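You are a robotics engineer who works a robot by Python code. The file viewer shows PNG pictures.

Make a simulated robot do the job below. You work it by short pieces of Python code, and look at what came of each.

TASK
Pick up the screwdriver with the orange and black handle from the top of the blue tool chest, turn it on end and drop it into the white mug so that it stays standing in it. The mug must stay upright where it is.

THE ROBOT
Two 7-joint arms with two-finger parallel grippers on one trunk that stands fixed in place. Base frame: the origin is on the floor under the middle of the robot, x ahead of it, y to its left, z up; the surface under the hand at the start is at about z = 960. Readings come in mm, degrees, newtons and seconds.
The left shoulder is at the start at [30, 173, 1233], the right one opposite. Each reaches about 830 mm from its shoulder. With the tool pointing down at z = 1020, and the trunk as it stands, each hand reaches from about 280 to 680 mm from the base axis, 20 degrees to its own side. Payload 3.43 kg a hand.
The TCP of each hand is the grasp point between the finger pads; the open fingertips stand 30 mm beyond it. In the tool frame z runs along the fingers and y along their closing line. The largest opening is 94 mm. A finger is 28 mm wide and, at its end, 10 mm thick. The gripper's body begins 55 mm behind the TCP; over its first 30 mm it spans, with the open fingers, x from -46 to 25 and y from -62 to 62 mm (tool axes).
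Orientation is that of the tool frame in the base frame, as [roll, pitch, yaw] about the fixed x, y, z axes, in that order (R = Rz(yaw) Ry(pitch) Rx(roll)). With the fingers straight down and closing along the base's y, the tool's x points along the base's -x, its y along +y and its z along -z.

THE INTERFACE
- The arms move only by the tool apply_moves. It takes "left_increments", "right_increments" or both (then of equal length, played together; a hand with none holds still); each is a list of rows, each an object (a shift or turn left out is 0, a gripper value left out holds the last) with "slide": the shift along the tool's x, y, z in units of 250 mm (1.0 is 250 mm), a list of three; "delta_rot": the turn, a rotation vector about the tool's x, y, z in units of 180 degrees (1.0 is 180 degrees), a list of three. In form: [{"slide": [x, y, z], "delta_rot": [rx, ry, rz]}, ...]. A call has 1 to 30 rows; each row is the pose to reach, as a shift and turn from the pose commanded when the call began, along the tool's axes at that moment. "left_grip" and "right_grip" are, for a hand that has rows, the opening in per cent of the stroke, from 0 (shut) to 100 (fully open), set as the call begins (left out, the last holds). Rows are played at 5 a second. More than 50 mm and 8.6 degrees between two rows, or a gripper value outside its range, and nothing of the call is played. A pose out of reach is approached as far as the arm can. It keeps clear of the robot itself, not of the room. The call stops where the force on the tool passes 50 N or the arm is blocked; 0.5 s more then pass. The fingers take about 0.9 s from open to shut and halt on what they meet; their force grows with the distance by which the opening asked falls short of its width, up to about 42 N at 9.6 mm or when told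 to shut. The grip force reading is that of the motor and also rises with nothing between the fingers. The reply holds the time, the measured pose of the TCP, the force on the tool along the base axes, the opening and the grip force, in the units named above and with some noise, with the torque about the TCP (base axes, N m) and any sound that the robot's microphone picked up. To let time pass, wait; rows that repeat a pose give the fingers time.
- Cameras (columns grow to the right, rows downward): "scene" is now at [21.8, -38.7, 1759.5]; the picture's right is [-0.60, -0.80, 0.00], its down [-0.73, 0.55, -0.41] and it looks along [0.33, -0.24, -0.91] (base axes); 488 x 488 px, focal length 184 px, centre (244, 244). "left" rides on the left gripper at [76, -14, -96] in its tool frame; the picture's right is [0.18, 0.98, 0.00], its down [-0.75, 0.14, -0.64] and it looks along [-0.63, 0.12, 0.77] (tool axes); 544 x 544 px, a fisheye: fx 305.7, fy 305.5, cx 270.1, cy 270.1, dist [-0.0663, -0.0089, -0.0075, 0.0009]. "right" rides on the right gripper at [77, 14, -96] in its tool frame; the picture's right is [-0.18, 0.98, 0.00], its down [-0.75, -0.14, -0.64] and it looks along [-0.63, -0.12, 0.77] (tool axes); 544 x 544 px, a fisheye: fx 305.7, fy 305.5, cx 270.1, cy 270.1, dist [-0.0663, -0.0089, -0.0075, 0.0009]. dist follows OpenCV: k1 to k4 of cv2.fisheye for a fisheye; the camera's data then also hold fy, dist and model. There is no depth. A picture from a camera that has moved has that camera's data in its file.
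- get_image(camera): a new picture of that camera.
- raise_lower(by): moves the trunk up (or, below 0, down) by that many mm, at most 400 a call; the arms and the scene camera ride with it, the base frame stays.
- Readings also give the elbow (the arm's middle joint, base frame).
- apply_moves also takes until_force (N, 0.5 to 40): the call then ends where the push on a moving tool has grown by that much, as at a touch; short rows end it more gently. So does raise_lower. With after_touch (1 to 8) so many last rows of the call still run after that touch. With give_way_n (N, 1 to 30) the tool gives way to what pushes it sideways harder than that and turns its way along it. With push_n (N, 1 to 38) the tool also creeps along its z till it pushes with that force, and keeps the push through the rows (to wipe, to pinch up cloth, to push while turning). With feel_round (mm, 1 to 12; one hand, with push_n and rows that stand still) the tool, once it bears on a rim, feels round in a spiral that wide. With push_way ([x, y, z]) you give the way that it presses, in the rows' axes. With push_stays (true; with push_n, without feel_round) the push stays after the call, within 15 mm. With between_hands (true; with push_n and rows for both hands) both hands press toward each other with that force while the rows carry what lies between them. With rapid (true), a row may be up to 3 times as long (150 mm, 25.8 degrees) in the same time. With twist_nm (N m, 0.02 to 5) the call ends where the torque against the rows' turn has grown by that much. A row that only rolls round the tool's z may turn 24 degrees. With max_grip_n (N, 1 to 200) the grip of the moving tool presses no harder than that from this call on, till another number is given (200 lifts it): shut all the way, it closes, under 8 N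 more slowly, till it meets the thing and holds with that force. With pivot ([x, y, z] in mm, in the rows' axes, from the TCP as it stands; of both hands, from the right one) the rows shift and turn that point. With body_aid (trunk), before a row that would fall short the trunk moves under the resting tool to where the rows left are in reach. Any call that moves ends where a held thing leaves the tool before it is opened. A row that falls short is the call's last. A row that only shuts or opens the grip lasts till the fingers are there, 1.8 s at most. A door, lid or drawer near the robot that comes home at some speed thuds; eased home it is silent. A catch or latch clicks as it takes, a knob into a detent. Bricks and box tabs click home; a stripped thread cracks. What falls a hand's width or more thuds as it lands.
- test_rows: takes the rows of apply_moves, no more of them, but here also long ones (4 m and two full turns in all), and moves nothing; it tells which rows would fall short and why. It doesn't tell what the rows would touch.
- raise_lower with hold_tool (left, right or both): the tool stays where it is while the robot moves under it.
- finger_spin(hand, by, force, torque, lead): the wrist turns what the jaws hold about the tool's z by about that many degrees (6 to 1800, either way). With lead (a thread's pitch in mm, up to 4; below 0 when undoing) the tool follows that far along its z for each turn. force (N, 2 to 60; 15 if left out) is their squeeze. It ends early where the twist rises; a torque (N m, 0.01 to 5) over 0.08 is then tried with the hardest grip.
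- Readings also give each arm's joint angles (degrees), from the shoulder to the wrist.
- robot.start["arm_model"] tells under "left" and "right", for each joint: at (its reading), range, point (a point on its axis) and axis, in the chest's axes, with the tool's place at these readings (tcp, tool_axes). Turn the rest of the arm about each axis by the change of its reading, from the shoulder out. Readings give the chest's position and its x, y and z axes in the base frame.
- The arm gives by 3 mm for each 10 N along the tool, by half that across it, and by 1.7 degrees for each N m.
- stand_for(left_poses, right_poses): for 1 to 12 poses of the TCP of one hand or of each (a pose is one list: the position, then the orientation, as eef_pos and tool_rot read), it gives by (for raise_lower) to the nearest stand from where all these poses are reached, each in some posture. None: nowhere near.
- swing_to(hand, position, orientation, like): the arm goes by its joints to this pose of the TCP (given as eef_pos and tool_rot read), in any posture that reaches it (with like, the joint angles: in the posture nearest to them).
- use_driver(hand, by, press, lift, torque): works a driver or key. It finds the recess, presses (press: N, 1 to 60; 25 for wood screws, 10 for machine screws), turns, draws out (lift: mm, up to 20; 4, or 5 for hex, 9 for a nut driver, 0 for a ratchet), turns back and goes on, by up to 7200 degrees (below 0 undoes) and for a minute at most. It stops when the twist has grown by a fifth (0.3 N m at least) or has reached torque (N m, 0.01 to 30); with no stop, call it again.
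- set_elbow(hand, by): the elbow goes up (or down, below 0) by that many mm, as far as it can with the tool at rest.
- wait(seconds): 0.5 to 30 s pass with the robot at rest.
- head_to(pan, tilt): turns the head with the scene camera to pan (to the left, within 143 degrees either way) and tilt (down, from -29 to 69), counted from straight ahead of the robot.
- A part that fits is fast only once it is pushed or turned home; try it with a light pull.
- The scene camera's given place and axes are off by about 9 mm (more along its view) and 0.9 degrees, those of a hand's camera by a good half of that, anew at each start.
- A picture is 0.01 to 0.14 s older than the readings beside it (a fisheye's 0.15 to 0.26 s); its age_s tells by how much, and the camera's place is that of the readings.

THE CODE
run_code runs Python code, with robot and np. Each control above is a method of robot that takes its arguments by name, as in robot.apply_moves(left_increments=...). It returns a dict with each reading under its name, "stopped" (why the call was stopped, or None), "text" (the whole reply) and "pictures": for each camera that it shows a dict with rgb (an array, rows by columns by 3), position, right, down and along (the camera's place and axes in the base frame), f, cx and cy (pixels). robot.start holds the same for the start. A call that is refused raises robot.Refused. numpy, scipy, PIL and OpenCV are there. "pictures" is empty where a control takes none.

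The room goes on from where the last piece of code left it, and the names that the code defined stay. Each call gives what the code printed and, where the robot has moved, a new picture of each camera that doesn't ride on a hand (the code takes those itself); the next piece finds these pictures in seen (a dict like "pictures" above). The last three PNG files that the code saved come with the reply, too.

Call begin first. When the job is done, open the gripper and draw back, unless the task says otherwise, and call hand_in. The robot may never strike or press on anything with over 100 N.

Request:
begin()

```text
The code runs in /workdir/runs/start0.
t: 0.0
left_eef_pos: [356.9, -66.4, 1367.1]
left_tool_rot: [180.0, 0.0, -180.0]
left_wrist_force: [1.2, -0.2, -0.5]
left_wrist_torque: [0.02, -0.03, 0.0]
left_opening: 93.9
left_grasp_force: 0.1
left_joint angles: [-47.3, 26.5, -1.6, 77.2, -13.1, 90.9, 47.2]
left_elbow: [149.6, 144.4, 1531.3]
right_eef_pos: [372.9, -457.9, 1298.9]
right_tool_rot: [180.0, -0.1, 180.0]
right_wrist_force: [-0.6, -0.2, -0.9]
right_wrist_torque: [-0.02, 0.01, -0.01]
right_opening: 94.0
right_grasp_force: 0.0
right_joint angles: [16.5, 9.8, -12.5, 79.4, -15.6, 81.5, -27.6]
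right_elbow: [112.2, -311.6, 1513.5]
trunk travel left (down, up): [-350.0, 60.0]
chest position: [-0.1, 0.5, 1232.7]
chest axes: [[1.0, -0.0002, 0.0], [0.0002, 1.0, 0.0], [0.0, 0.0, 1.0]]
head pan, tilt: [-36.7, 65.9]
at 0 s; pictures: scene
```

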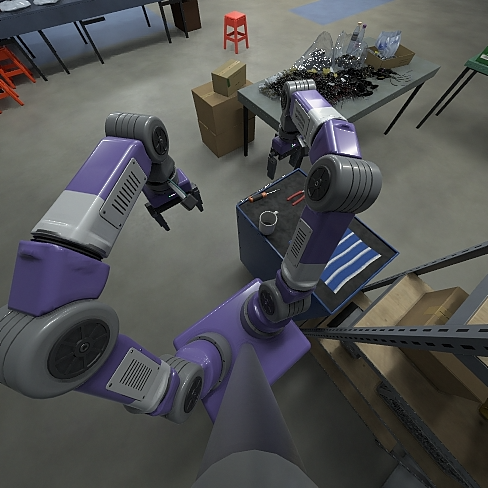

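```python
from PIL import Image
import cv2
print(robot.start.keys())
print(robot.start['arm_model'])
r=robot.get_image(camera='right'); l=robot.get_image(camera='left')
print(r.keys()); print(r['text'])
p=r['pictures']['right']; print({k:v for k,v in p.items() if k!='rgb'})
Image.fromarray(p['rgb']).resize((1088,1088),Image.LANCZOS).save('r.png')
Image.fromarray(l['pictures']['left']['rgb']).resize((1088,1088),Image.LANCZOS).save('l.png')
s=robot.start['pictures']['scene']; print({k:v for k,v in s.items() if k!='rgb'})
Image.fromarray(s['rgb'][140:340,210:410]).resize((1000,1000),Image.LANCZOS).save('s.png')
```

```text
dict_keys(['stopped', 'text', 't', 'left_eef_pos', 'left_tool_rot', 'left_wrist_force', 'left_wrist_torque', 'left_opening', 'left_grasp_force', 'left_joint angles', 'left_elbow', 'right_eef_pos', 'right_tool_rot', 'right_wrist_force', 'right_wrist_torque', 'right_opening', 'right_grasp_force', 'right_joint angles', 'right_elbow', 'trunk travel left (down, up)', 'chest position', 'chest axes', 'head pan, tilt', 'pictures', 'arm_model'])
{'left': {'at': [-47.33, 26.51, -1.64, 77.23, -13.09, 90.88, 47.24], 'range': [[-129.0, 129.0], [-84.0, 118.0], [-147.0, 147.0], [2.0, 147.0], [-164.0, 164.0], [-115.0, 115.0], [-172.0, 172.0]], 'point': [[30.0, 119.2, -148.5], [30.0, 173.4, 0.0], [59.3, 173.3, 92.2], [149.8, 146.3, 300.2], [220.0, 82.2, 336.2], [357.3, -66.4, 339.4], [357.3, -66.4, 269.4]], 'axis': [[0.0, 0.3429, 0.9394], [0.7353, 0.6366, -0.2324], [-0.3025, 0.0014, -0.9532], [0.7177, 0.6584, -0.2267], [-0.6786, 0.7343, -0.0154], [0.7344, 0.6787, -0.0003], [0.0002, 0.0002, 1.0]], 'slides': [False, False, False, False, False, False, False], 'tcp': [357.2, -66.5, 134.4], 'tool_axes': [[-1.0, 0.0003, 0.0002], [0.0003, 1.0, -0.0002], [-0.0002, -0.0002, -1.0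]]}, 'right': {'at': [16.5, 9.8, -12.45, 79.38, -15.58, 81.51, -27.56], 'range': [[-129.0, 129.0], [-84.0, 118.0], [-147.0, 147.0], [2.0, 147.0], [-164.0, 164.0], [-115.0, 115.0], [-172.0, 172.0]], 'point': [[30.0, -119.2, -148.5], [30.0, -173.4, 0.0], [45.8, -210.5, 87.9], [113.2, -311.0, 281.7], [196.7, -365.4, 301.5], [374.2, -458.0, 271.6], [374.2, -458.0, 201.6]], 'axis': [[0.0, 0.3429, -0.9394], [0.284, 0.9007, 0.3288], [0.1632, -0.3833, 0.9091], [0.481, 0.8354, 0.2659], [0.8767, -0.4578, -0.1477], [0.4629, 0.8864, 0.0002], [0.0001, 0.0002, -1.0]], 'slides': [False, False, False, False, False, False, False], 'tcp': [374.2, -458.0, 66.6], 'tool_axes': [[-1.0, 0.0003, -0.0001], [0.0003, 1.0, 0.0002], [0.0001, 0.0002, -1.0]]}}
dict_keys(['stopped', 'text', 'taken', 'pictures'])
taken
{'position': array([ 296.5, -442.6, 1395.7]), 'right': array([ 0.1832,  0.9831, -0.0022]), 'down': array([ 0.7546, -0.1391,  0.6413]), 'along': array([ 0.6302, -0.119 , -0.7673]), 'f': 305.7, 'cx': 270.1, 'cy': 270.1, 'fy': 305.5, 'dist': array([-0.0663, -0.0089, -0.0075,  0.0009]), 'model': 'fisheye', 'age_s': 0.238}
{'position': array([  21.8,  -38.7, 1759.5]), 'right': array([-0.598 , -0.8015,  0.    ]), 'down': array([-0.7319,  0.5461, -0.4075]), 'along': array([ 0.3266, -0.2437, -0.9132]), 'f': 184.0, 'cx': 244.0, 'cy': 244.0, 'age_s': 0.043}
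at 0 s; pictures: r.png, l.png, s.png
```

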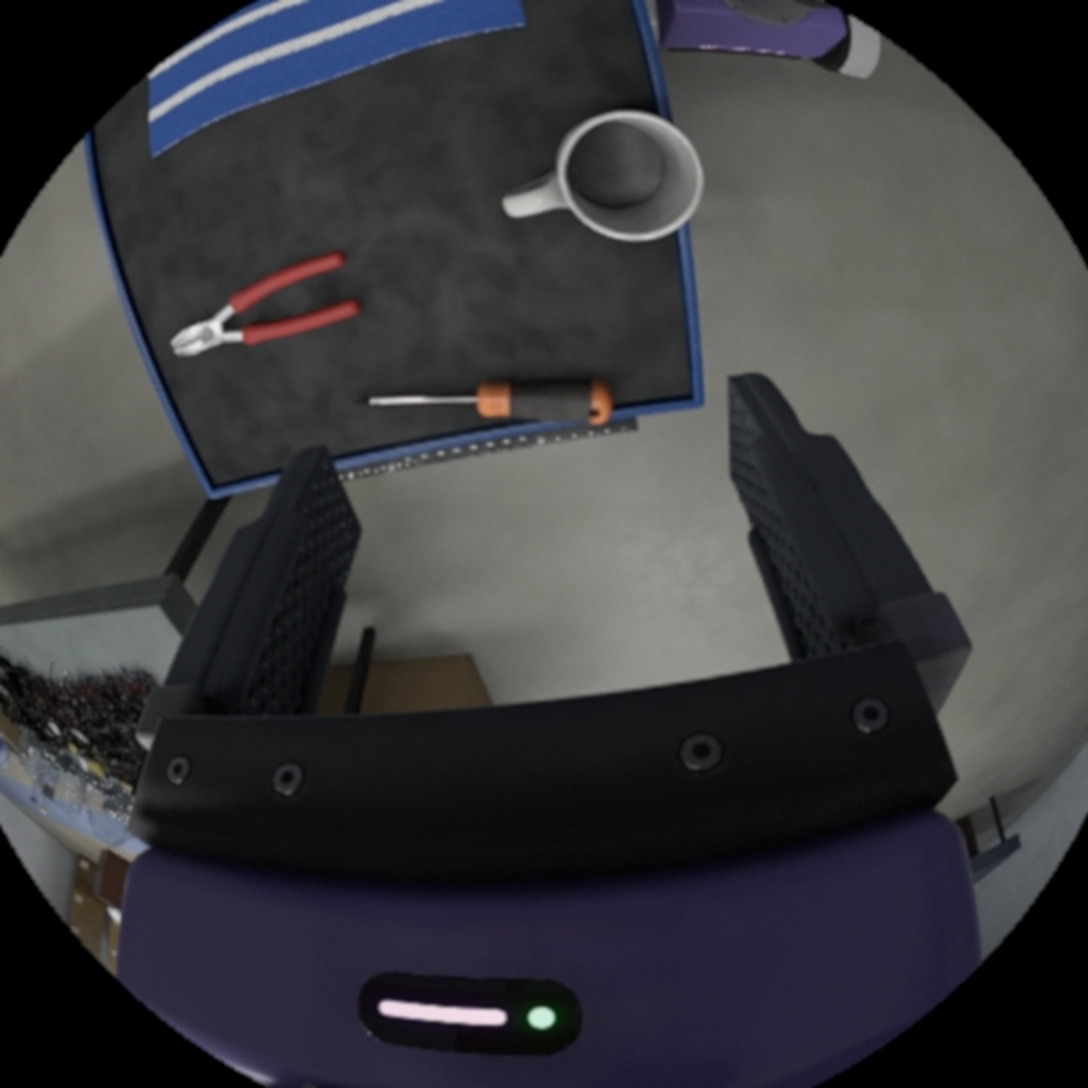

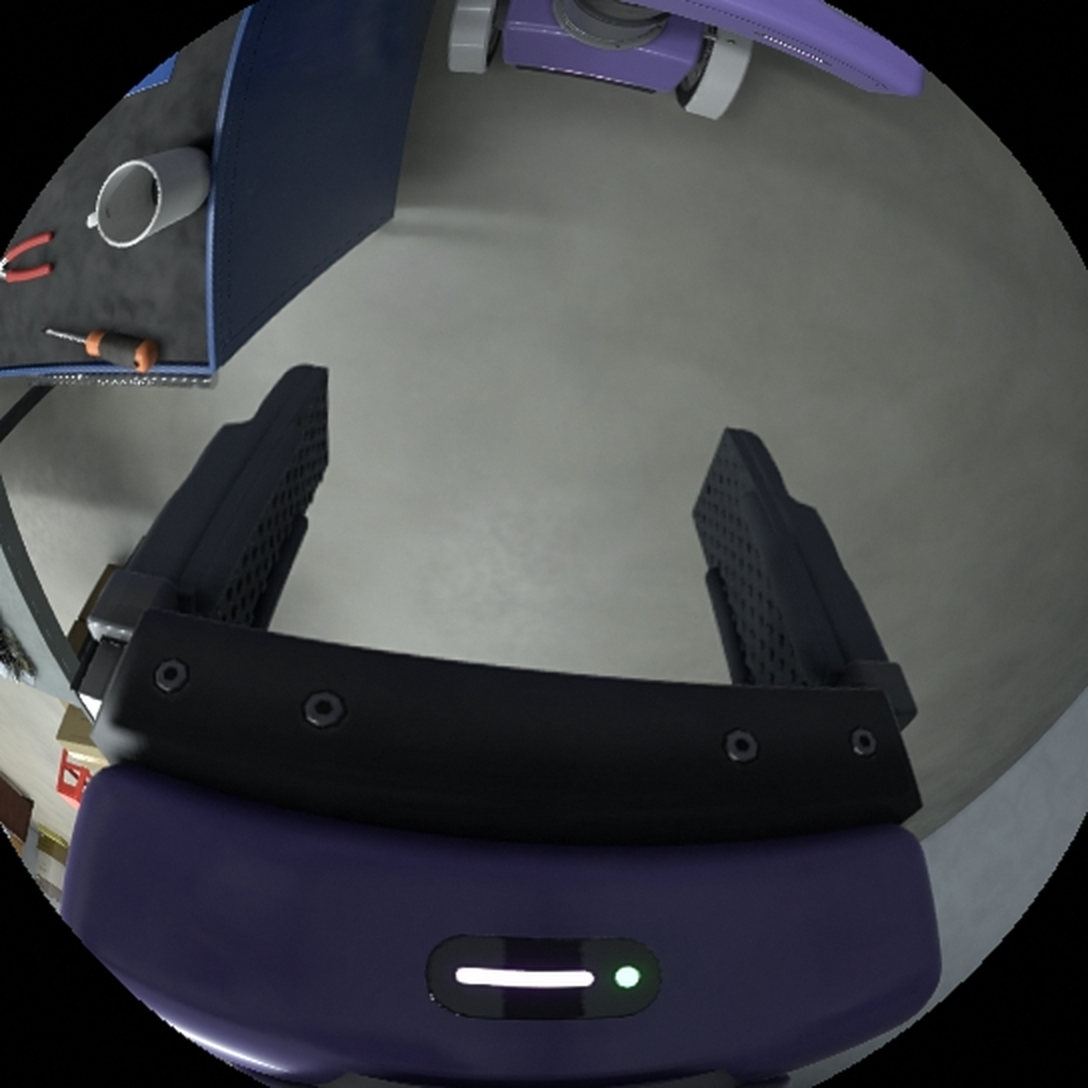

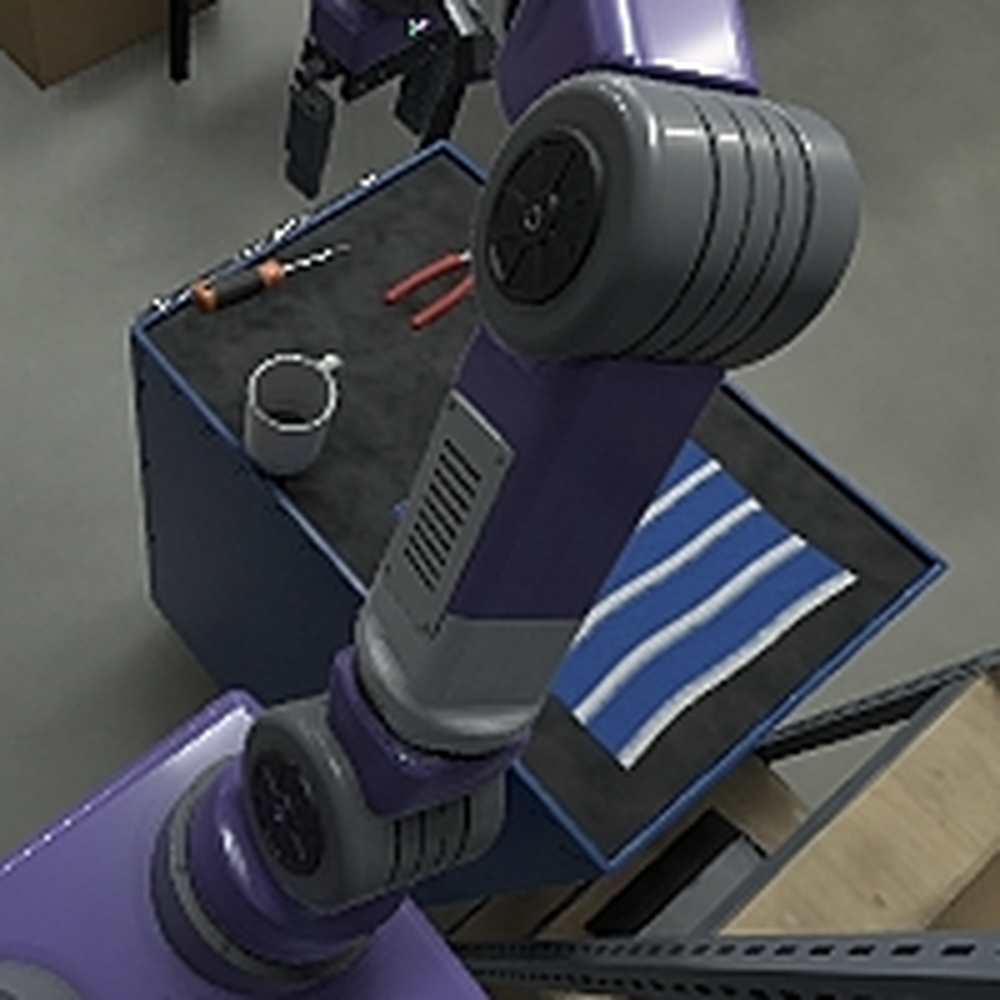

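```python
from scipy.spatial.transform import Rotation as Rot
def ray(p,u,v):
    if p.get('model')=='fisheye':
        K=np.array([[p['f'],0,p['cx']],[0,p['fy'],p['cy']],[0,0,1.]])
        x=(u-p['cx'])/p['f']; y=(v-p['cy'])/p['fy']
        td=np.hypot(x,y); th=td; k=p['dist']
        for i in range(30):
            th=td/(1+k[0]*th**2+k[1]*th**4+k[2]*th**6+k[3]*th**8)
        d=np.array([np.sin(th)*x/td,np.sin(th)*y/td,np.cos(th)])
    else:
        d=np.array([(u-p['cx'])/p['f'],(v-p['cy'])/p['f'],1.])
    w=d[0]*p['right']+d[1]*p['down']+d[2]*p['along']
    return np.array(p['position'],float),w/np.linalg.norm(w)
def proj(p,X):
    X=np.atleast_2d(np.array(X,float))-p['position']
    c=np.stack([X@p['right'],X@p['down'],X@p['along']],1)
    if p.get('model')=='fisheye':
        rr=np.hypot(c[:,0],c[:,1]); th=np.arctan2(rr,c[:,2]); k=p['dist']
        td=th*(1+k[0]*th**2+k[1]*th**4+k[2]*th**6+k[3]*th**8)
        return np.stack([p['cx']+p['f']*td*c[:,0]/rr,p['cy']+p['fy']*td*c[:,1]/rr],1)
    return np.stack([p['cx']+p['f']*c[:,0]/c[:,2],p['cy']+p['f']*c[:,1]/c[:,2]],1)
def tri(rs):
    A=np.zeros((3,3));b=np.zeros(3)
    for o,d in rs:
        M=np.eye(3)-np.outer(d,d);A+=M;b+=M@o
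    X=np.linalg.solve(A,b)
    return X.round(1),[round(float(np.linalg.norm(np.cross(X-o,d))),1) for o,d in rs]
def onz(rr,z):
    o,d=rr; return (o+d*(z-o[2])/d[2]).round(1)
pr=r['pictures']['right'];pl=l['pictures']['left'];ps=s
h=lambda p,x,y:ray(p,(x+.5)/2-.5,(y+.5)/2-.5)
sc=lambda x,y:ray(ps,210+(x+.5)/5-.5,140+(y+.5)/5-.5)
print('tip',tri([h(pr,368,402),h(pl,46,331),sc(348,246)]))
print('butt',tri([h(pr,612,402),h(pl,157,355),sc(195,298)]))
print('neck',tri([h(pr,478,401),h(pl,87,342),sc(283,270)]))
print('mug rim c',tri([h(pr,630,175),h(pl,128,202),sc(291,392)]))
print('corner',tri([h(pr,701,404),h(pl,214,371),sc(136,327)]))
print('corner2',tri([h(pr,212,497),sc(443,144)]))
print('plier',tri([h(pr,342,259),h(pl,51,237),sc(415,324)]))
print('plier',tri([h(pr,357,306),h(pl,51,271),sc(388,299)]))
```

```text
tip (array([ 478.5, -621.8,  955.7]), [6.1, 11.4, 17.1])
butt (array([ 512.2, -429.1,  967.1]), [6.2, 5.9, 11.6])
neck (array([ 490.2, -531. ,  969.1]), [7.3, 11.0, 17.6])
mug rim c (array([ 327.9, -400.7, 1045. ]), [4.0, 9.8, 11.8])
corner (array([ 525.8, -357.9,  963.7]), [6.6, 8.9, 15.2])
corner2 (array([  790.5, -1225.3,   498.9]), [7.1, 7.1])
plier (array([ 356.8, -610.9,  949.7]), [4.2, 12.9, 15.0])
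plier (array([ 399.8, -610.2,  949.4]), [3.1, 14.0, 15.7])
at 0 s; pictures: none, as the robot has not moved
```

```python
last={'r':robot.start}
def pose(hand,res=None):
    res=res or last['r']
    return np.array(res[hand+'_eef_pos'],float),Rot.from_euler('xyz',res[hand+'_tool_rot'],degrees=True).as_matrix()
def Rxz(x,z):
    z=np.array(z,float);z/=np.linalg.norm(z);x=np.array(x,float);x=x-z*(x@z);x/=np.linalg.norm(x)
    return np.stack([x,np.cross(z,x),z],1)
def Rdown(deg):
    a=np.radians(deg);return Rxz([np.cos(a),np.sin(a),0],[0,0,-1])
def mkrows(hand,P,R,step=25,astep=6,ease=True,start=None):
    p0,R0=start or pose(hand)
    if R is None:R=R0
    d=R0.T@(np.array(P,float)-p0); rv=Rot.from_matrix(R0.T@R).as_rotvec(degrees=True)
    n=max(1,int(np.ceil(max(np.linalg.norm(d)/step,np.linalg.norm(rv)/astep))))
    n=min(n,30)
    return [{'slide':(d*(i/n)/250).tolist(),'delta_rot':(rv*(i/n)/180).tolist()} for i in range(1,n+1)]
def show(res,hand='right'):
    print('t',res['t'],'stopped',res['stopped'],'| pos',res[hand+'_eef_pos'],'rot',res[hand+'_tool_rot'],'F',res[hand+'_wrist_force'],'T',res[hand+'_wrist_torque'],'open',res[hand+'_opening'],'gf',res[hand+'_grasp_force'],'q',res[hand+'_joint angles'],'elb',res[hand+'_elbow'],'chest',res['chest position'])
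    for ln in res['text'].splitlines():
        if 'sound' in ln.lower() or 'heard' in ln.lower() or 'short' in ln.lower(): print('   ',ln)
def goto(hand,P,R=None,step=25,astep=6,**kw):
    rows=mkrows(hand,P,R,step,astep)
    res=robot.apply_moves(**{hand+'_increments':rows},**kw); last['r']=res; show(res,hand); return res
views=[]
def snap(cam,name=None,scale=2,wait=True):
    if wait: last['r']=robot.wait(seconds=0.5)
    p=robot.get_image(camera=cam)['pictures'][cam]
    p=dict(p); p['cam']=cam
    if cam!='scene': p['tool']=pose(cam)
    views.append(p)
    if name: Image.fromarray(p['rgb']).resize((p['rgb'].shape[1]*scale,p['rgb'].shape[0]*scale),Image.LANCZOS).save(name)
    print('view',len(views)-1,cam,p['position'])
    return p
p0=dict(pr);p0['cam']='right';p0['tool']=pose('right',robot.start);views.append(p0)
goto('right',[370,-470,1180],Rdown(180)); snap('right','a.png')
goto('right',[470,-480,1180],Rdown(180)); snap('right','b.png')
goto('right',[470,-440,1160],Rdown(260)); snap('right','c.png')
```

```text
t 1.5 stopped None | pos [370.6, -470.3, 1180.6] rot [180.0, -0.1, 180.0] F [-0.4, -0.1, 0.0] T [0.02, -0.03, -0.02] open 94.0 gf 0.2 q [21.6, 14.9, -14.8, 93.5, -14.3, 60.9, -29.7] elb [135.5, -323.3, 1500.2] chest [-0.1, 0.5, 1232.7]
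view 1 right [ 293.5 -454.1 1275.3]
t 3.3 stopped None | pos [471.4, -479.4, 1180.3] rot [179.9, -0.2, 180.0] F [0.3, -0.3, -0.7] T [0.04, 0.0, -0.02] open 94.0 gf 0.1 q [20.6, 32.5, -12.6, 66.0, -10.9, 72.1, -28.2] elb [218.5, -334.8, 1443.0] chest [-0.2, 0.5, 1232.7]
view 2 right [ 395.9 -464.8 1276.7]
t 6.9 stopped None | pos [468.7, -440.4, 1158.9] rot [-179.6, 0.0, -99.7] F [-0.5, 0.1, 0.5] T [-0.03, -0.02, -0.03] open 94.0 gf 0.0 q [26.8, 29.3, 2.4, 76.9, -21.2, 66.4, -97.6] elb [198.4, -341.3, 1452.7] chest [-0.1, 0.5, 1232.7]
view 3 right [ 441.5 -513.7 1255.6]
at 7 s; pictures: scene, a.png, b.png, c.png
```

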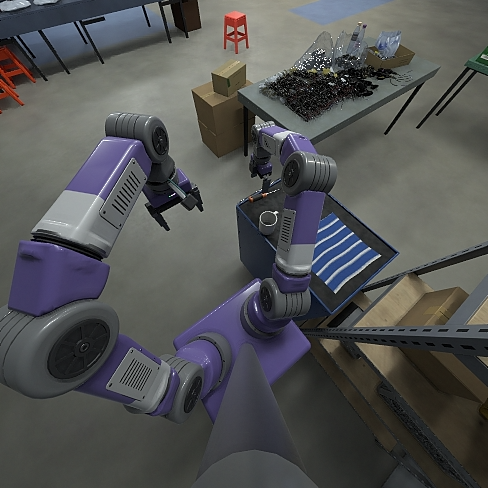

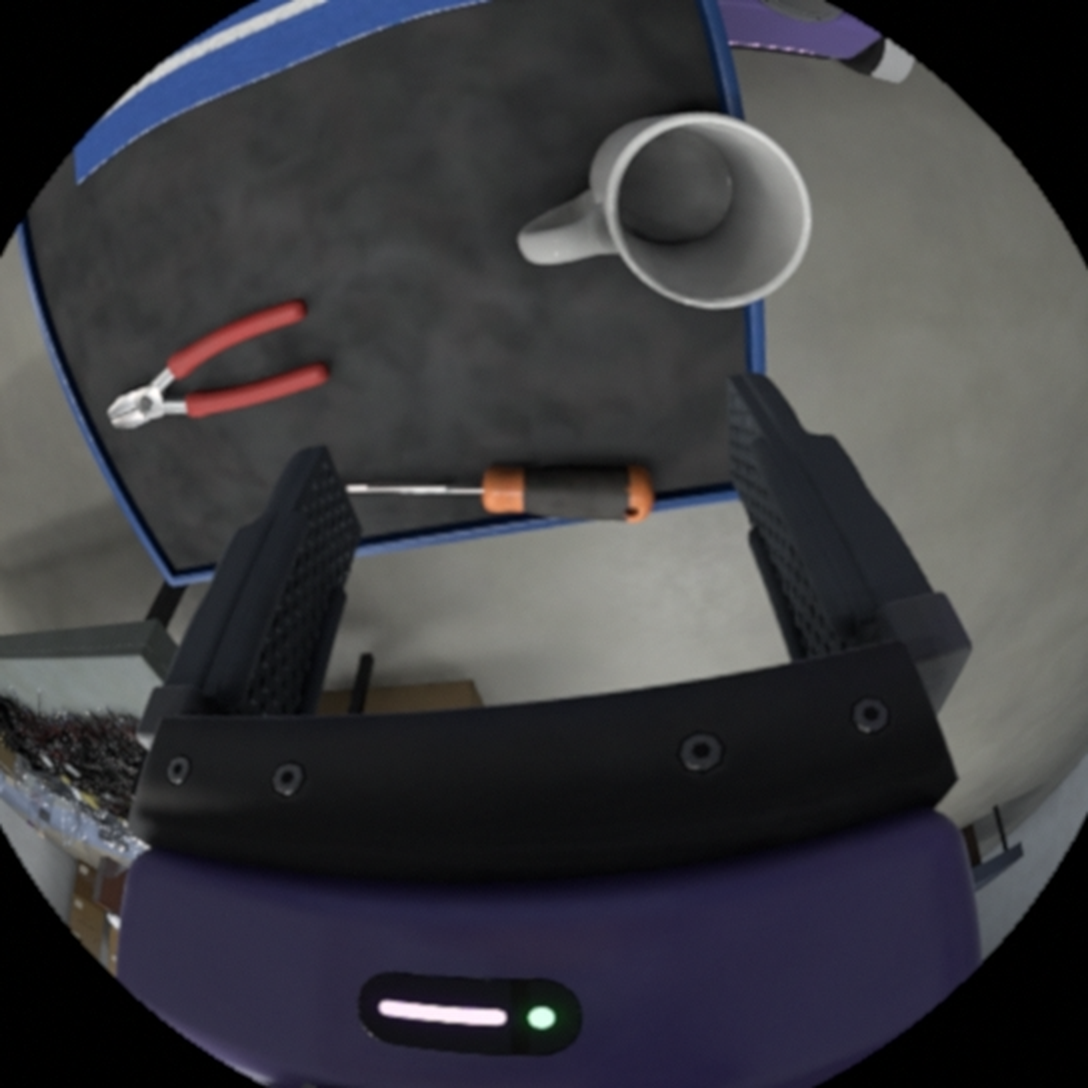

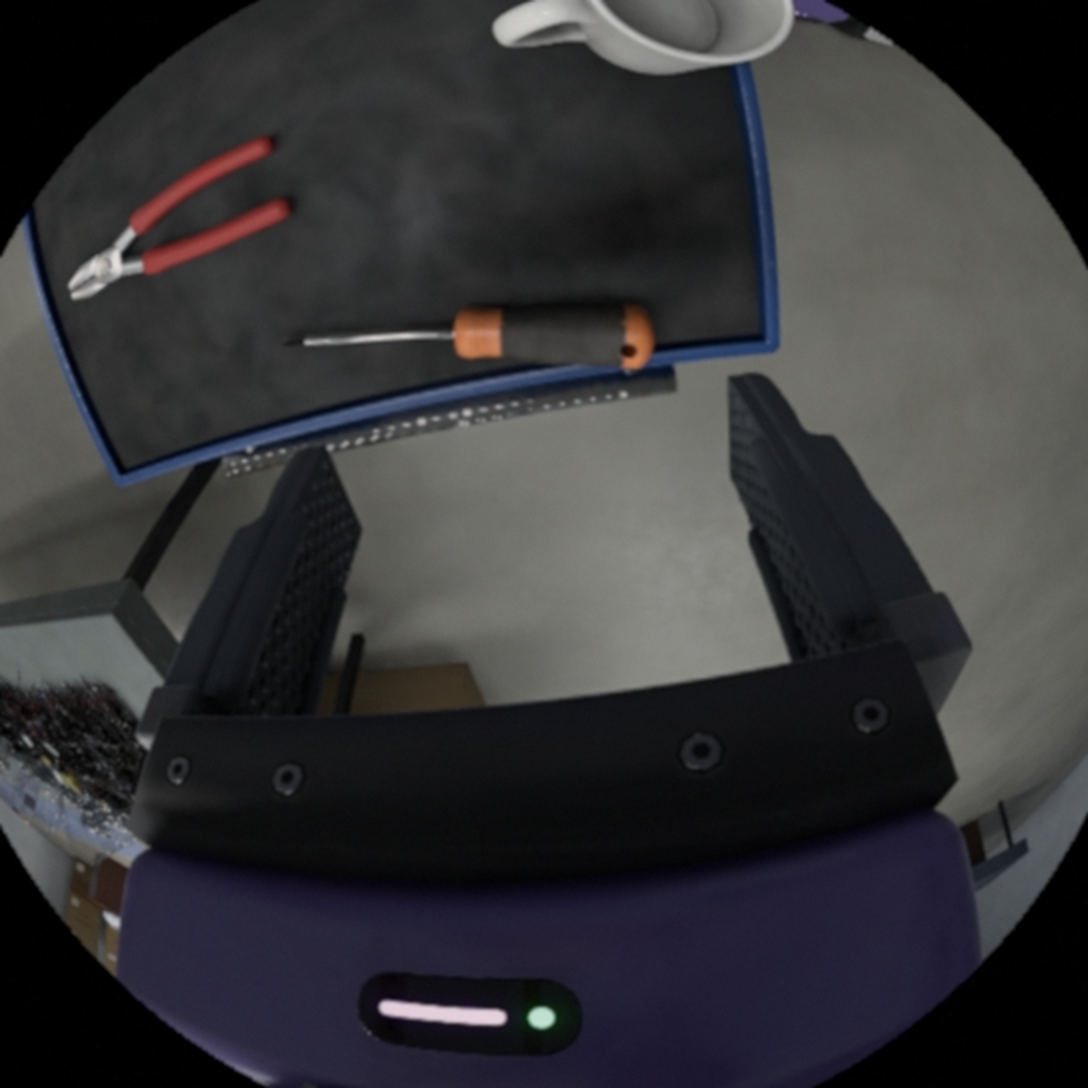

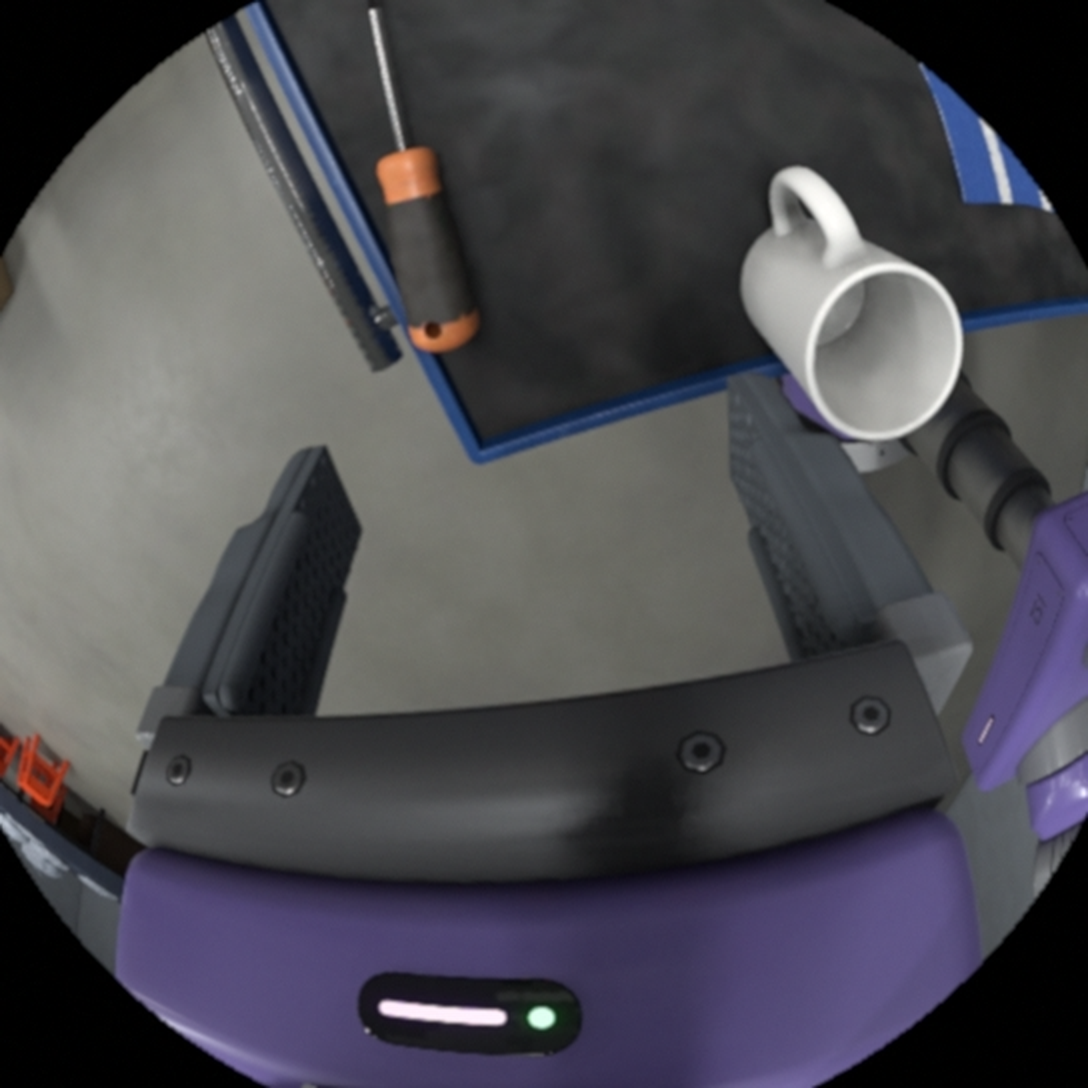

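```python
goto('right',[490,-520,1110],Rdown(260)); snap('right','a.png')
goto('right',[400,-500,1160],Rdown(260)); snap('right','b.png')
goto('right',[520,-540,1160],Rdown(300)); snap('right','c.png')
```

```text
t 8.7 stopped None | pos [488.7, -519.9, 1111.2] rot [-179.9, 0.3, -100.1] F [-0.3, 0.0, -0.1] T [-0.02, 0.02, -0.01] open 94.0 gf 0.0 q [34.1, 43.3, 2.3, 56.3, -19.3, 70.4, -107.6] elb [237.0, -373.3, 1382.7] chest [0.0, 0.5, 1232.7]
view 4 right [ 459.8 -590.2 1207. ]
t 10.7 stopped None | pos [402.0, -500.7, 1159.5] rot [179.7, -0.3, -100.2] F [0.2, 0.1, 0.0] T [-0.01, 0.04, -0.05] open 94.0 gf 0.0 q [36.3, 23.2, 1.8, 82.7, -19.5, 63.9, -107.5] elb [158.2, -358.4, 1466.4] chest [0.0, 0.4, 1232.7]
view 5 right [ 376.2 -571.8 1255.1]
t 13.3 stopped None | pos [516.3, -540.5, 1159.8] rot [-179.7, -0.2, -59.9] F [-1.4, 0.1, 0.7] T [-0.01, -0.01, 0.03] open 94.0 gf 0.0 q [33.3, 56.6, 8.8, 20.4, -24.6, 92.3, -152.6] elb [274.2, -369.1, 1315.5] chest [0.1, 0.4, 1232.7]
view 6 right [ 542.4 -613.5 1257. ]
at 14 s; pictures: scene, a.png, b.png, c.png
```

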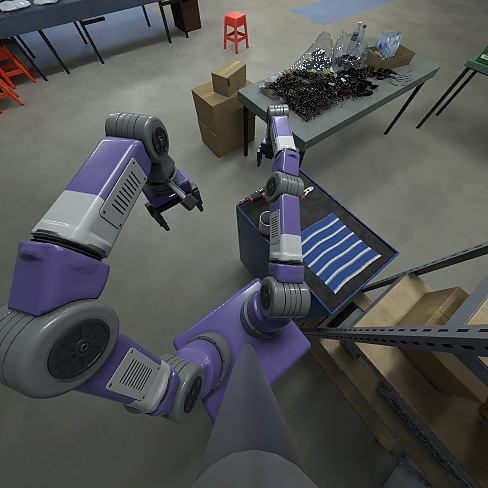

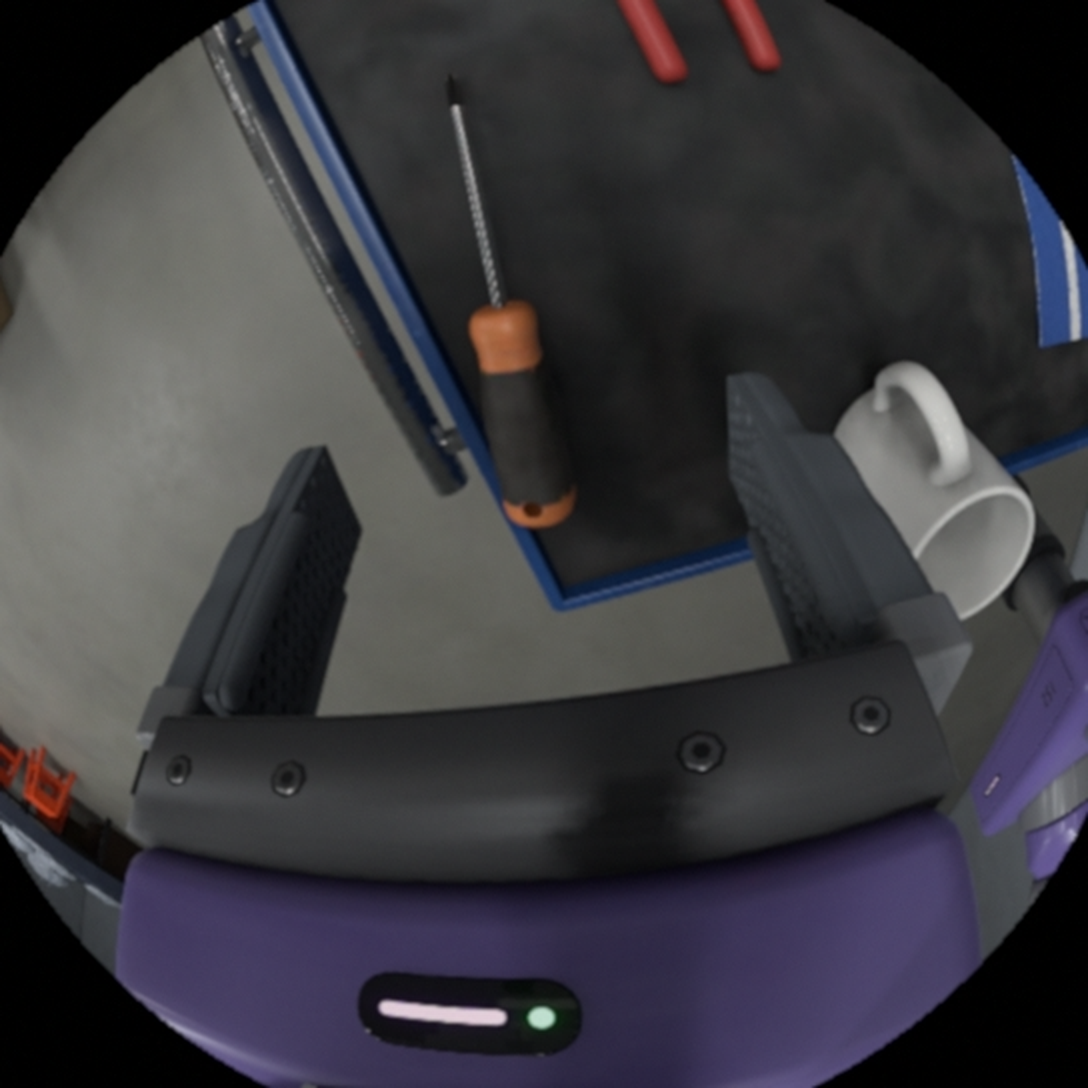

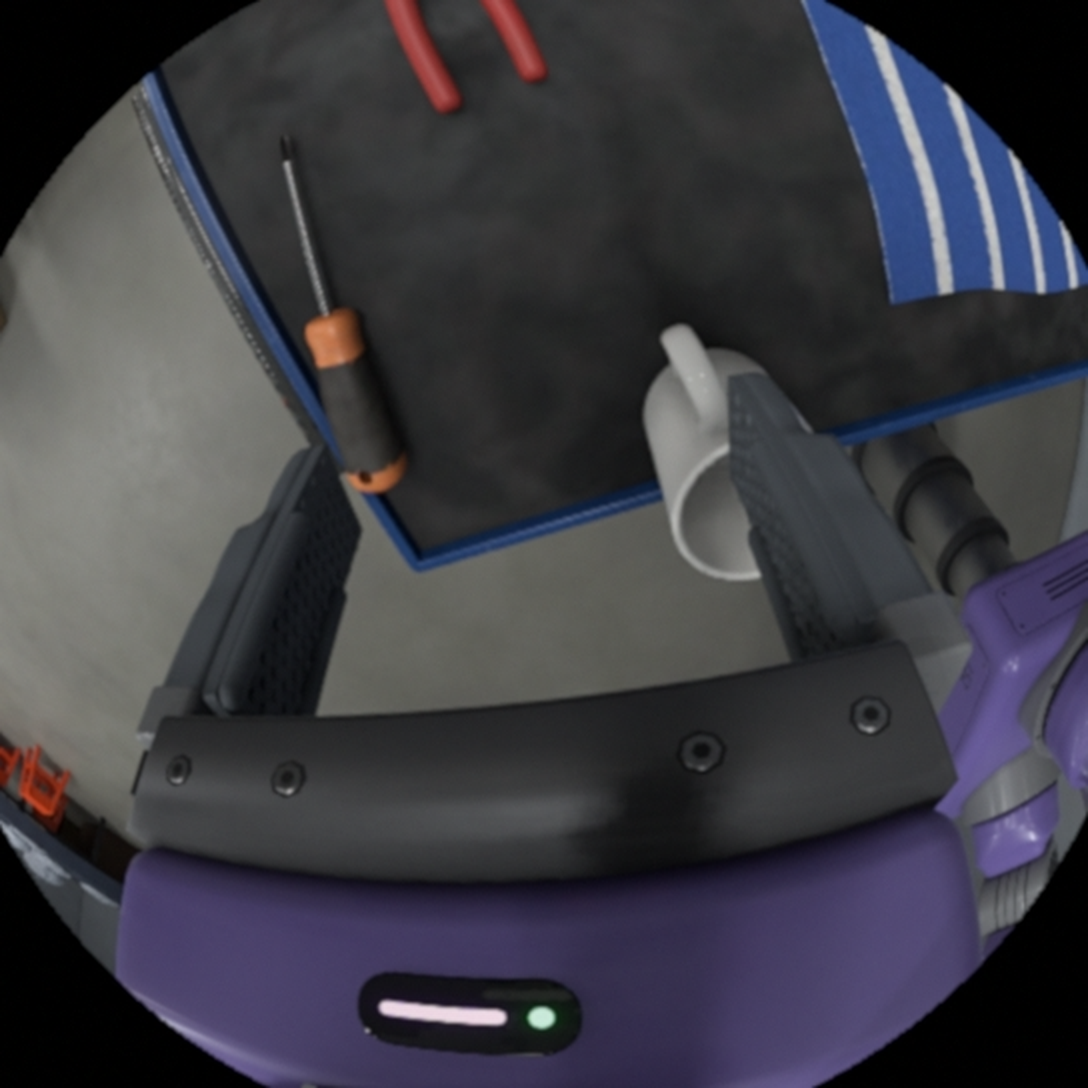

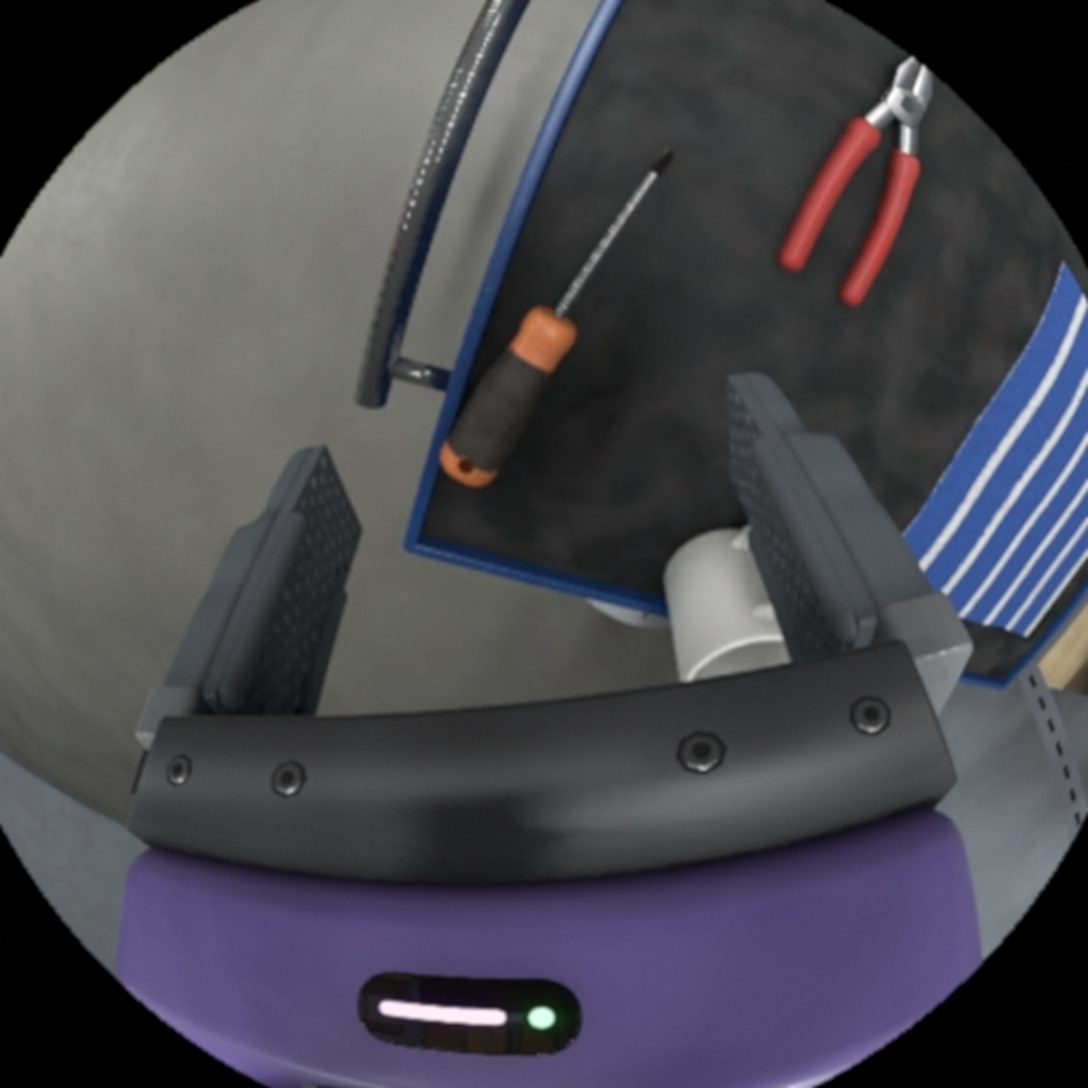

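```python
from scipy.optimize import least_squares
obs={
'shaftend':{0:(369,402),2:(303,342),3:(374,9),4:(456,105),5:(288,160),6:(656,173)},
'tip':{2:(283,343),4:(450,74),5:(284,135),6:(672,150)},
'hole':{0:(594,413),1:(631,512),2:(629,351),3:(433,330),4:(533,509),5:(365,477),6:(466,465)},
'corner':{0:(703,405),2:(778,349),3:(477,463),4:(558,610),5:(417,571),6:(405,549)},
'corner2':{0:(210,499),1:(172,586),2:(119,486)},
'pl1':{0:(339,260),1:(299,309),2:(265,146),4:(766,60),5:(534,71),6:(853,296)},
'pl2':{0:(353,306),1:(320,374),2:(283,208),4:(672,70),5:(447,101),6:(792,260)},
'cloth':{0:(524,25),3:(964,202),4:(1041,346),5:(891,303)},
'cloth2':{0:(154,158),1:(79,185),6:(1064,262)},
'neck':{0:(478,401),1:(483,491),2:(454,335),3:(403,153),4:(499,309),5:(329,317),6:(558,317)},
}
rim={0:[(630,112),(703,180),(637,240),(557,172)],
     1:[(700,113),(811,215),(716,307),(607,208)],
     3:[(885,263),(962,343),(880,439),(807,356)],
     4:[(1000,486),(1034,522),(962,617),(917,556)],
     5:[(671,512),(740,579),(728,446)]}
def corr(p,c):
    q=dict(p); Rc=np.stack([p['right'],p['down'],p['along']],1)
    R2=Rc@Rot.from_rotvec(np.radians(c[3:6])).as_matrix()
    q['position']=p['position']+Rc@c[:3]; q['right'],q['down'],q['along']=R2.T
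    return q
uv=lambda xy:(np.array(xy,float)+.5)/2-.5
names=list(obs)
X0=[tri([h(views[i],*xy) for i,xy in obs[n].items()]) for n in names]
for n,x in zip(names,X0):print(n,x)
ang=np.linspace(0,2*np.pi,1441)
def fres(v):
    c=v[:6]; out=list(c[:3]/3.0)+list(c[3:]/0.4)
    V={i:corr(views[i],c) for i in range(7)}
    for k,n in enumerate(names):
        for i,xy in obs[n].items():
            out+=list((proj(V[i],v[10+3*k:13+3*k])[0]-uv(xy))/(2 if n in('neck','pl1','pl2') else 1))
    m=v[6:10]
    for i,L in rim.items():
        for xy in L:
            o,d=h(V[i],*xy); t=(m[2]-o[2])/d[2]; P=o+d*t
            out.append((np.hypot(*(P[:2]-m[:2]))-m[3])*305/t)
    return np.array(out)
sol=least_squares(fres,np.r_[np.zeros(6),328,-400,1050,42,np.concatenate([x[0] for x in X0])])
cal=sol.x[:6];print('cal',cal.round(2),'rms',np.sqrt(np.mean(sol.fun**2)),'mug',sol.x[6:10].round(1))
PT={n:sol.x[10+3*k:13+3*k] for k,n in enumerate(names)}
for n in names:print(n,PT[n].round(1))
print(sol.fun.round(1))
```

```text
shaftend (array([ 484.7, -615.1,  969. ]), [5.6, 3.8, 2.1, 2.2, 3.1, 3.4])
tip (array([ 482.5, -628.6,  967.5]), [4.3, 0.8, 1.9, 2.3])
hole (array([ 520.8, -441.3,  989.1]), [5.8, 3.0, 2.4, 2.7, 2.7, 4.0, 3.4])
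corner (array([ 539.9, -352.5,  966.4]), [6.4, 3.0, 2.3, 1.9, 3.3, 3.4])
corner2 (array([ 536.8, -816.3,  969. ]), [1.0, 1.6, 0.9])
pl1 (array([ 360.7, -603.7,  965.2]), [3.1, 1.9, 2.4, 2.0, 4.8, 1.6])
pl2 (array([ 402.4, -604.1,  964.7]), [4.8, 1.0, 2.2, 1.9, 5.3, 2.5])
cloth (array([ 209.6, -435.1,  959.5]), [5.4, 1.4, 2.2, 4.1])
cloth2 (array([ 199.4, -743.7,  958.7]), [2.0, 0.4, 2.0])
neck (array([ 501.4, -527.9,  972.6]), [5.0, 3.5, 3.7, 2.8, 3.1, 3.7, 3.3])
cal [ 2.16  0.7   0.75 -0.51  0.19  0.48] rms 0.7742590525210529 mug [ 336.2 -395.7 1060.7   39.3]
shaftend [ 482.5 -609.5  974.9]
tip [ 479.8 -623.9  971.6]
hole [ 518.9 -439.4  996.1]
corner [ 538.  -352.   973.7]
corner2 [ 539.8 -812.4  969.4]
pl1 [ 361.9 -597.6  973.3]
pl2 [ 402.6 -598.1  973.1]
cloth [ 215.  -432.6  970. ]
cloth2 [ 204.6 -732.6  966.7]
neck [ 499.4 -524.2  979.8]
[ 0.7  0.2  0.3 -1.3  0.5  1.2  1.2 -0.2  0.5 -1.1 -0.4 -0.4 -0.9 -1.1
 -0.7 -0.4  0.1  1.3  0.  -1.3 -1.  -0.8 -0.5 -0.2 -0.4  1.3  0.5  0.7
  0.   0.9 -0.1 -1.3  0.1 -0.1 -1.2 -0.7  0.6 -0.1  0.1  1.   0.1  0.9
 -0.3 -0.9 -0.1  0.1 -0.7 -0.4  0.3  0.1 -0.   0.6  0.2 -0.1 -0.5  0.1
  0.3  0.   0.3 -0.2 -0.7  0.7 -0.3 -0.7 -0.4 -0.4  0.6  0.  -1.   0.6
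  0.4  0.4 -0.3  0.2 -0.5 -0.5 -0.7 -0.3  0.6 -0.1 -0.5  0.7  0.7  0.9
  0.2 -0.6 -0.5 -0.2  1.   0.   0.3 -0.5 -1.4  0.1 -1.4  0.4  0.4  0.
  0.1  0.6  0.6 -0.8 -0.  -0.3 -0.3 -0.6 -0.4 -0.4 -0.1  0.8  0.6 -0.1
 -0.6  1.3  1.   0.1 -1.3 -0.9  0.3 -1.1  0.1  1.2 -0.5 -0.5 -0.4 -3.3
  3.5  0.3  0.3]
at 14 s; pictures: none, as the robot has not moved
```

```python
def ortho(p,O,ex,ey,W,H,sc=5):
    a,b=np.meshgrid((np.arange(W*sc)+.5)/sc,(np.arange(H*sc)+.5)/sc)
    X=np.array(O)+a.reshape(-1,1)*np.array(ex)+b.reshape(-1,1)*np.array(ey)
    q=proj(p,X).astype(np.float32).reshape(H*sc,W*sc,2)
    im=cv2.remap(p['rgb'],q[...,0],q[...,1],cv2.INTER_CUBIC)
    im=(255*(im/255.)**0.65).astype(np.uint8)
    for i in range(0,W,10):cv2.line(im,(i*sc,0),(i*sc,12 if i%50 else 25),(255,255,0),1)
    for j in range(0,H,10):cv2.line(im,(0,j*sc),(12 if j%50 else 25,j*sc),(255,255,0),1)
    return im
ax=np.array([0.194,0.981,0.0]);nx=np.array([0.981,-0.194,0])
O=np.array([499.4,-524.2,982])-110*ax-30*nx
ims=[ortho(corr(views[i],cal),O,ax,nx,230,80) for i in (4,6,2)]
Image.fromarray(np.vstack(ims)).save('a.png')
G=np.array([503,-506,1005.])
Rg=Rdown(258.8)
def e(R):return Rot.from_matrix(R).as_euler('xyz',degrees=True).tolist()
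for a in (-100,-90,-75,-60,-45):
    z=np.array([np.cos(np.radians(a)),np.sin(np.radians(a)),0]);Rf=Rxz([0,0,1],z)
    Pf=np.array([336,-396,1080.])-23*z
    p0,R0=pose('right')
    rows=[]
    for P,R in ((G,Rg),(G+[-30,30,200],Rg),(Pf+[60,0,130],Rf),(Pf+[0,0,110],Rf),(Pf,Rf),(Pf-70*z,Rf)):
        rows.append({'slide':(R0.T@(P-p0)/250).tolist(),'delta_rot':(Rot.from_matrix(R0.T@R).as_rotvec()/np.pi).tolist()})
    print(a,robot.test_rows(right_increments=rows)['text'])
```

```text
-100 every row is in reach
-90 every row is in reach
-75 every row is in reach
-60 right hand would fall short: row 4, 5, 6 (row 4: joint 4 at its end (1 is at the shoulder); short by 50.0 mm and 0.0 degrees; the last pose is in reach with the trunk moved by 50.0 mm; with body_aid the robot looks for a place from which the rows are in reach)
-45 right hand would fall short: row 3, 4, 5, 6 (row 3: joint 4 at its end (1 is at the shoulder); short by 19.0 mm and 14.0 degrees; no clear posture reaches the last pose from here; it does with the tool turned by [-15.0, -15.0, 21.0] degrees about the base axes; with body_aid the robot looks for a place from which the rows are in reach)
at 14 s; pictures: scene, a.png
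```

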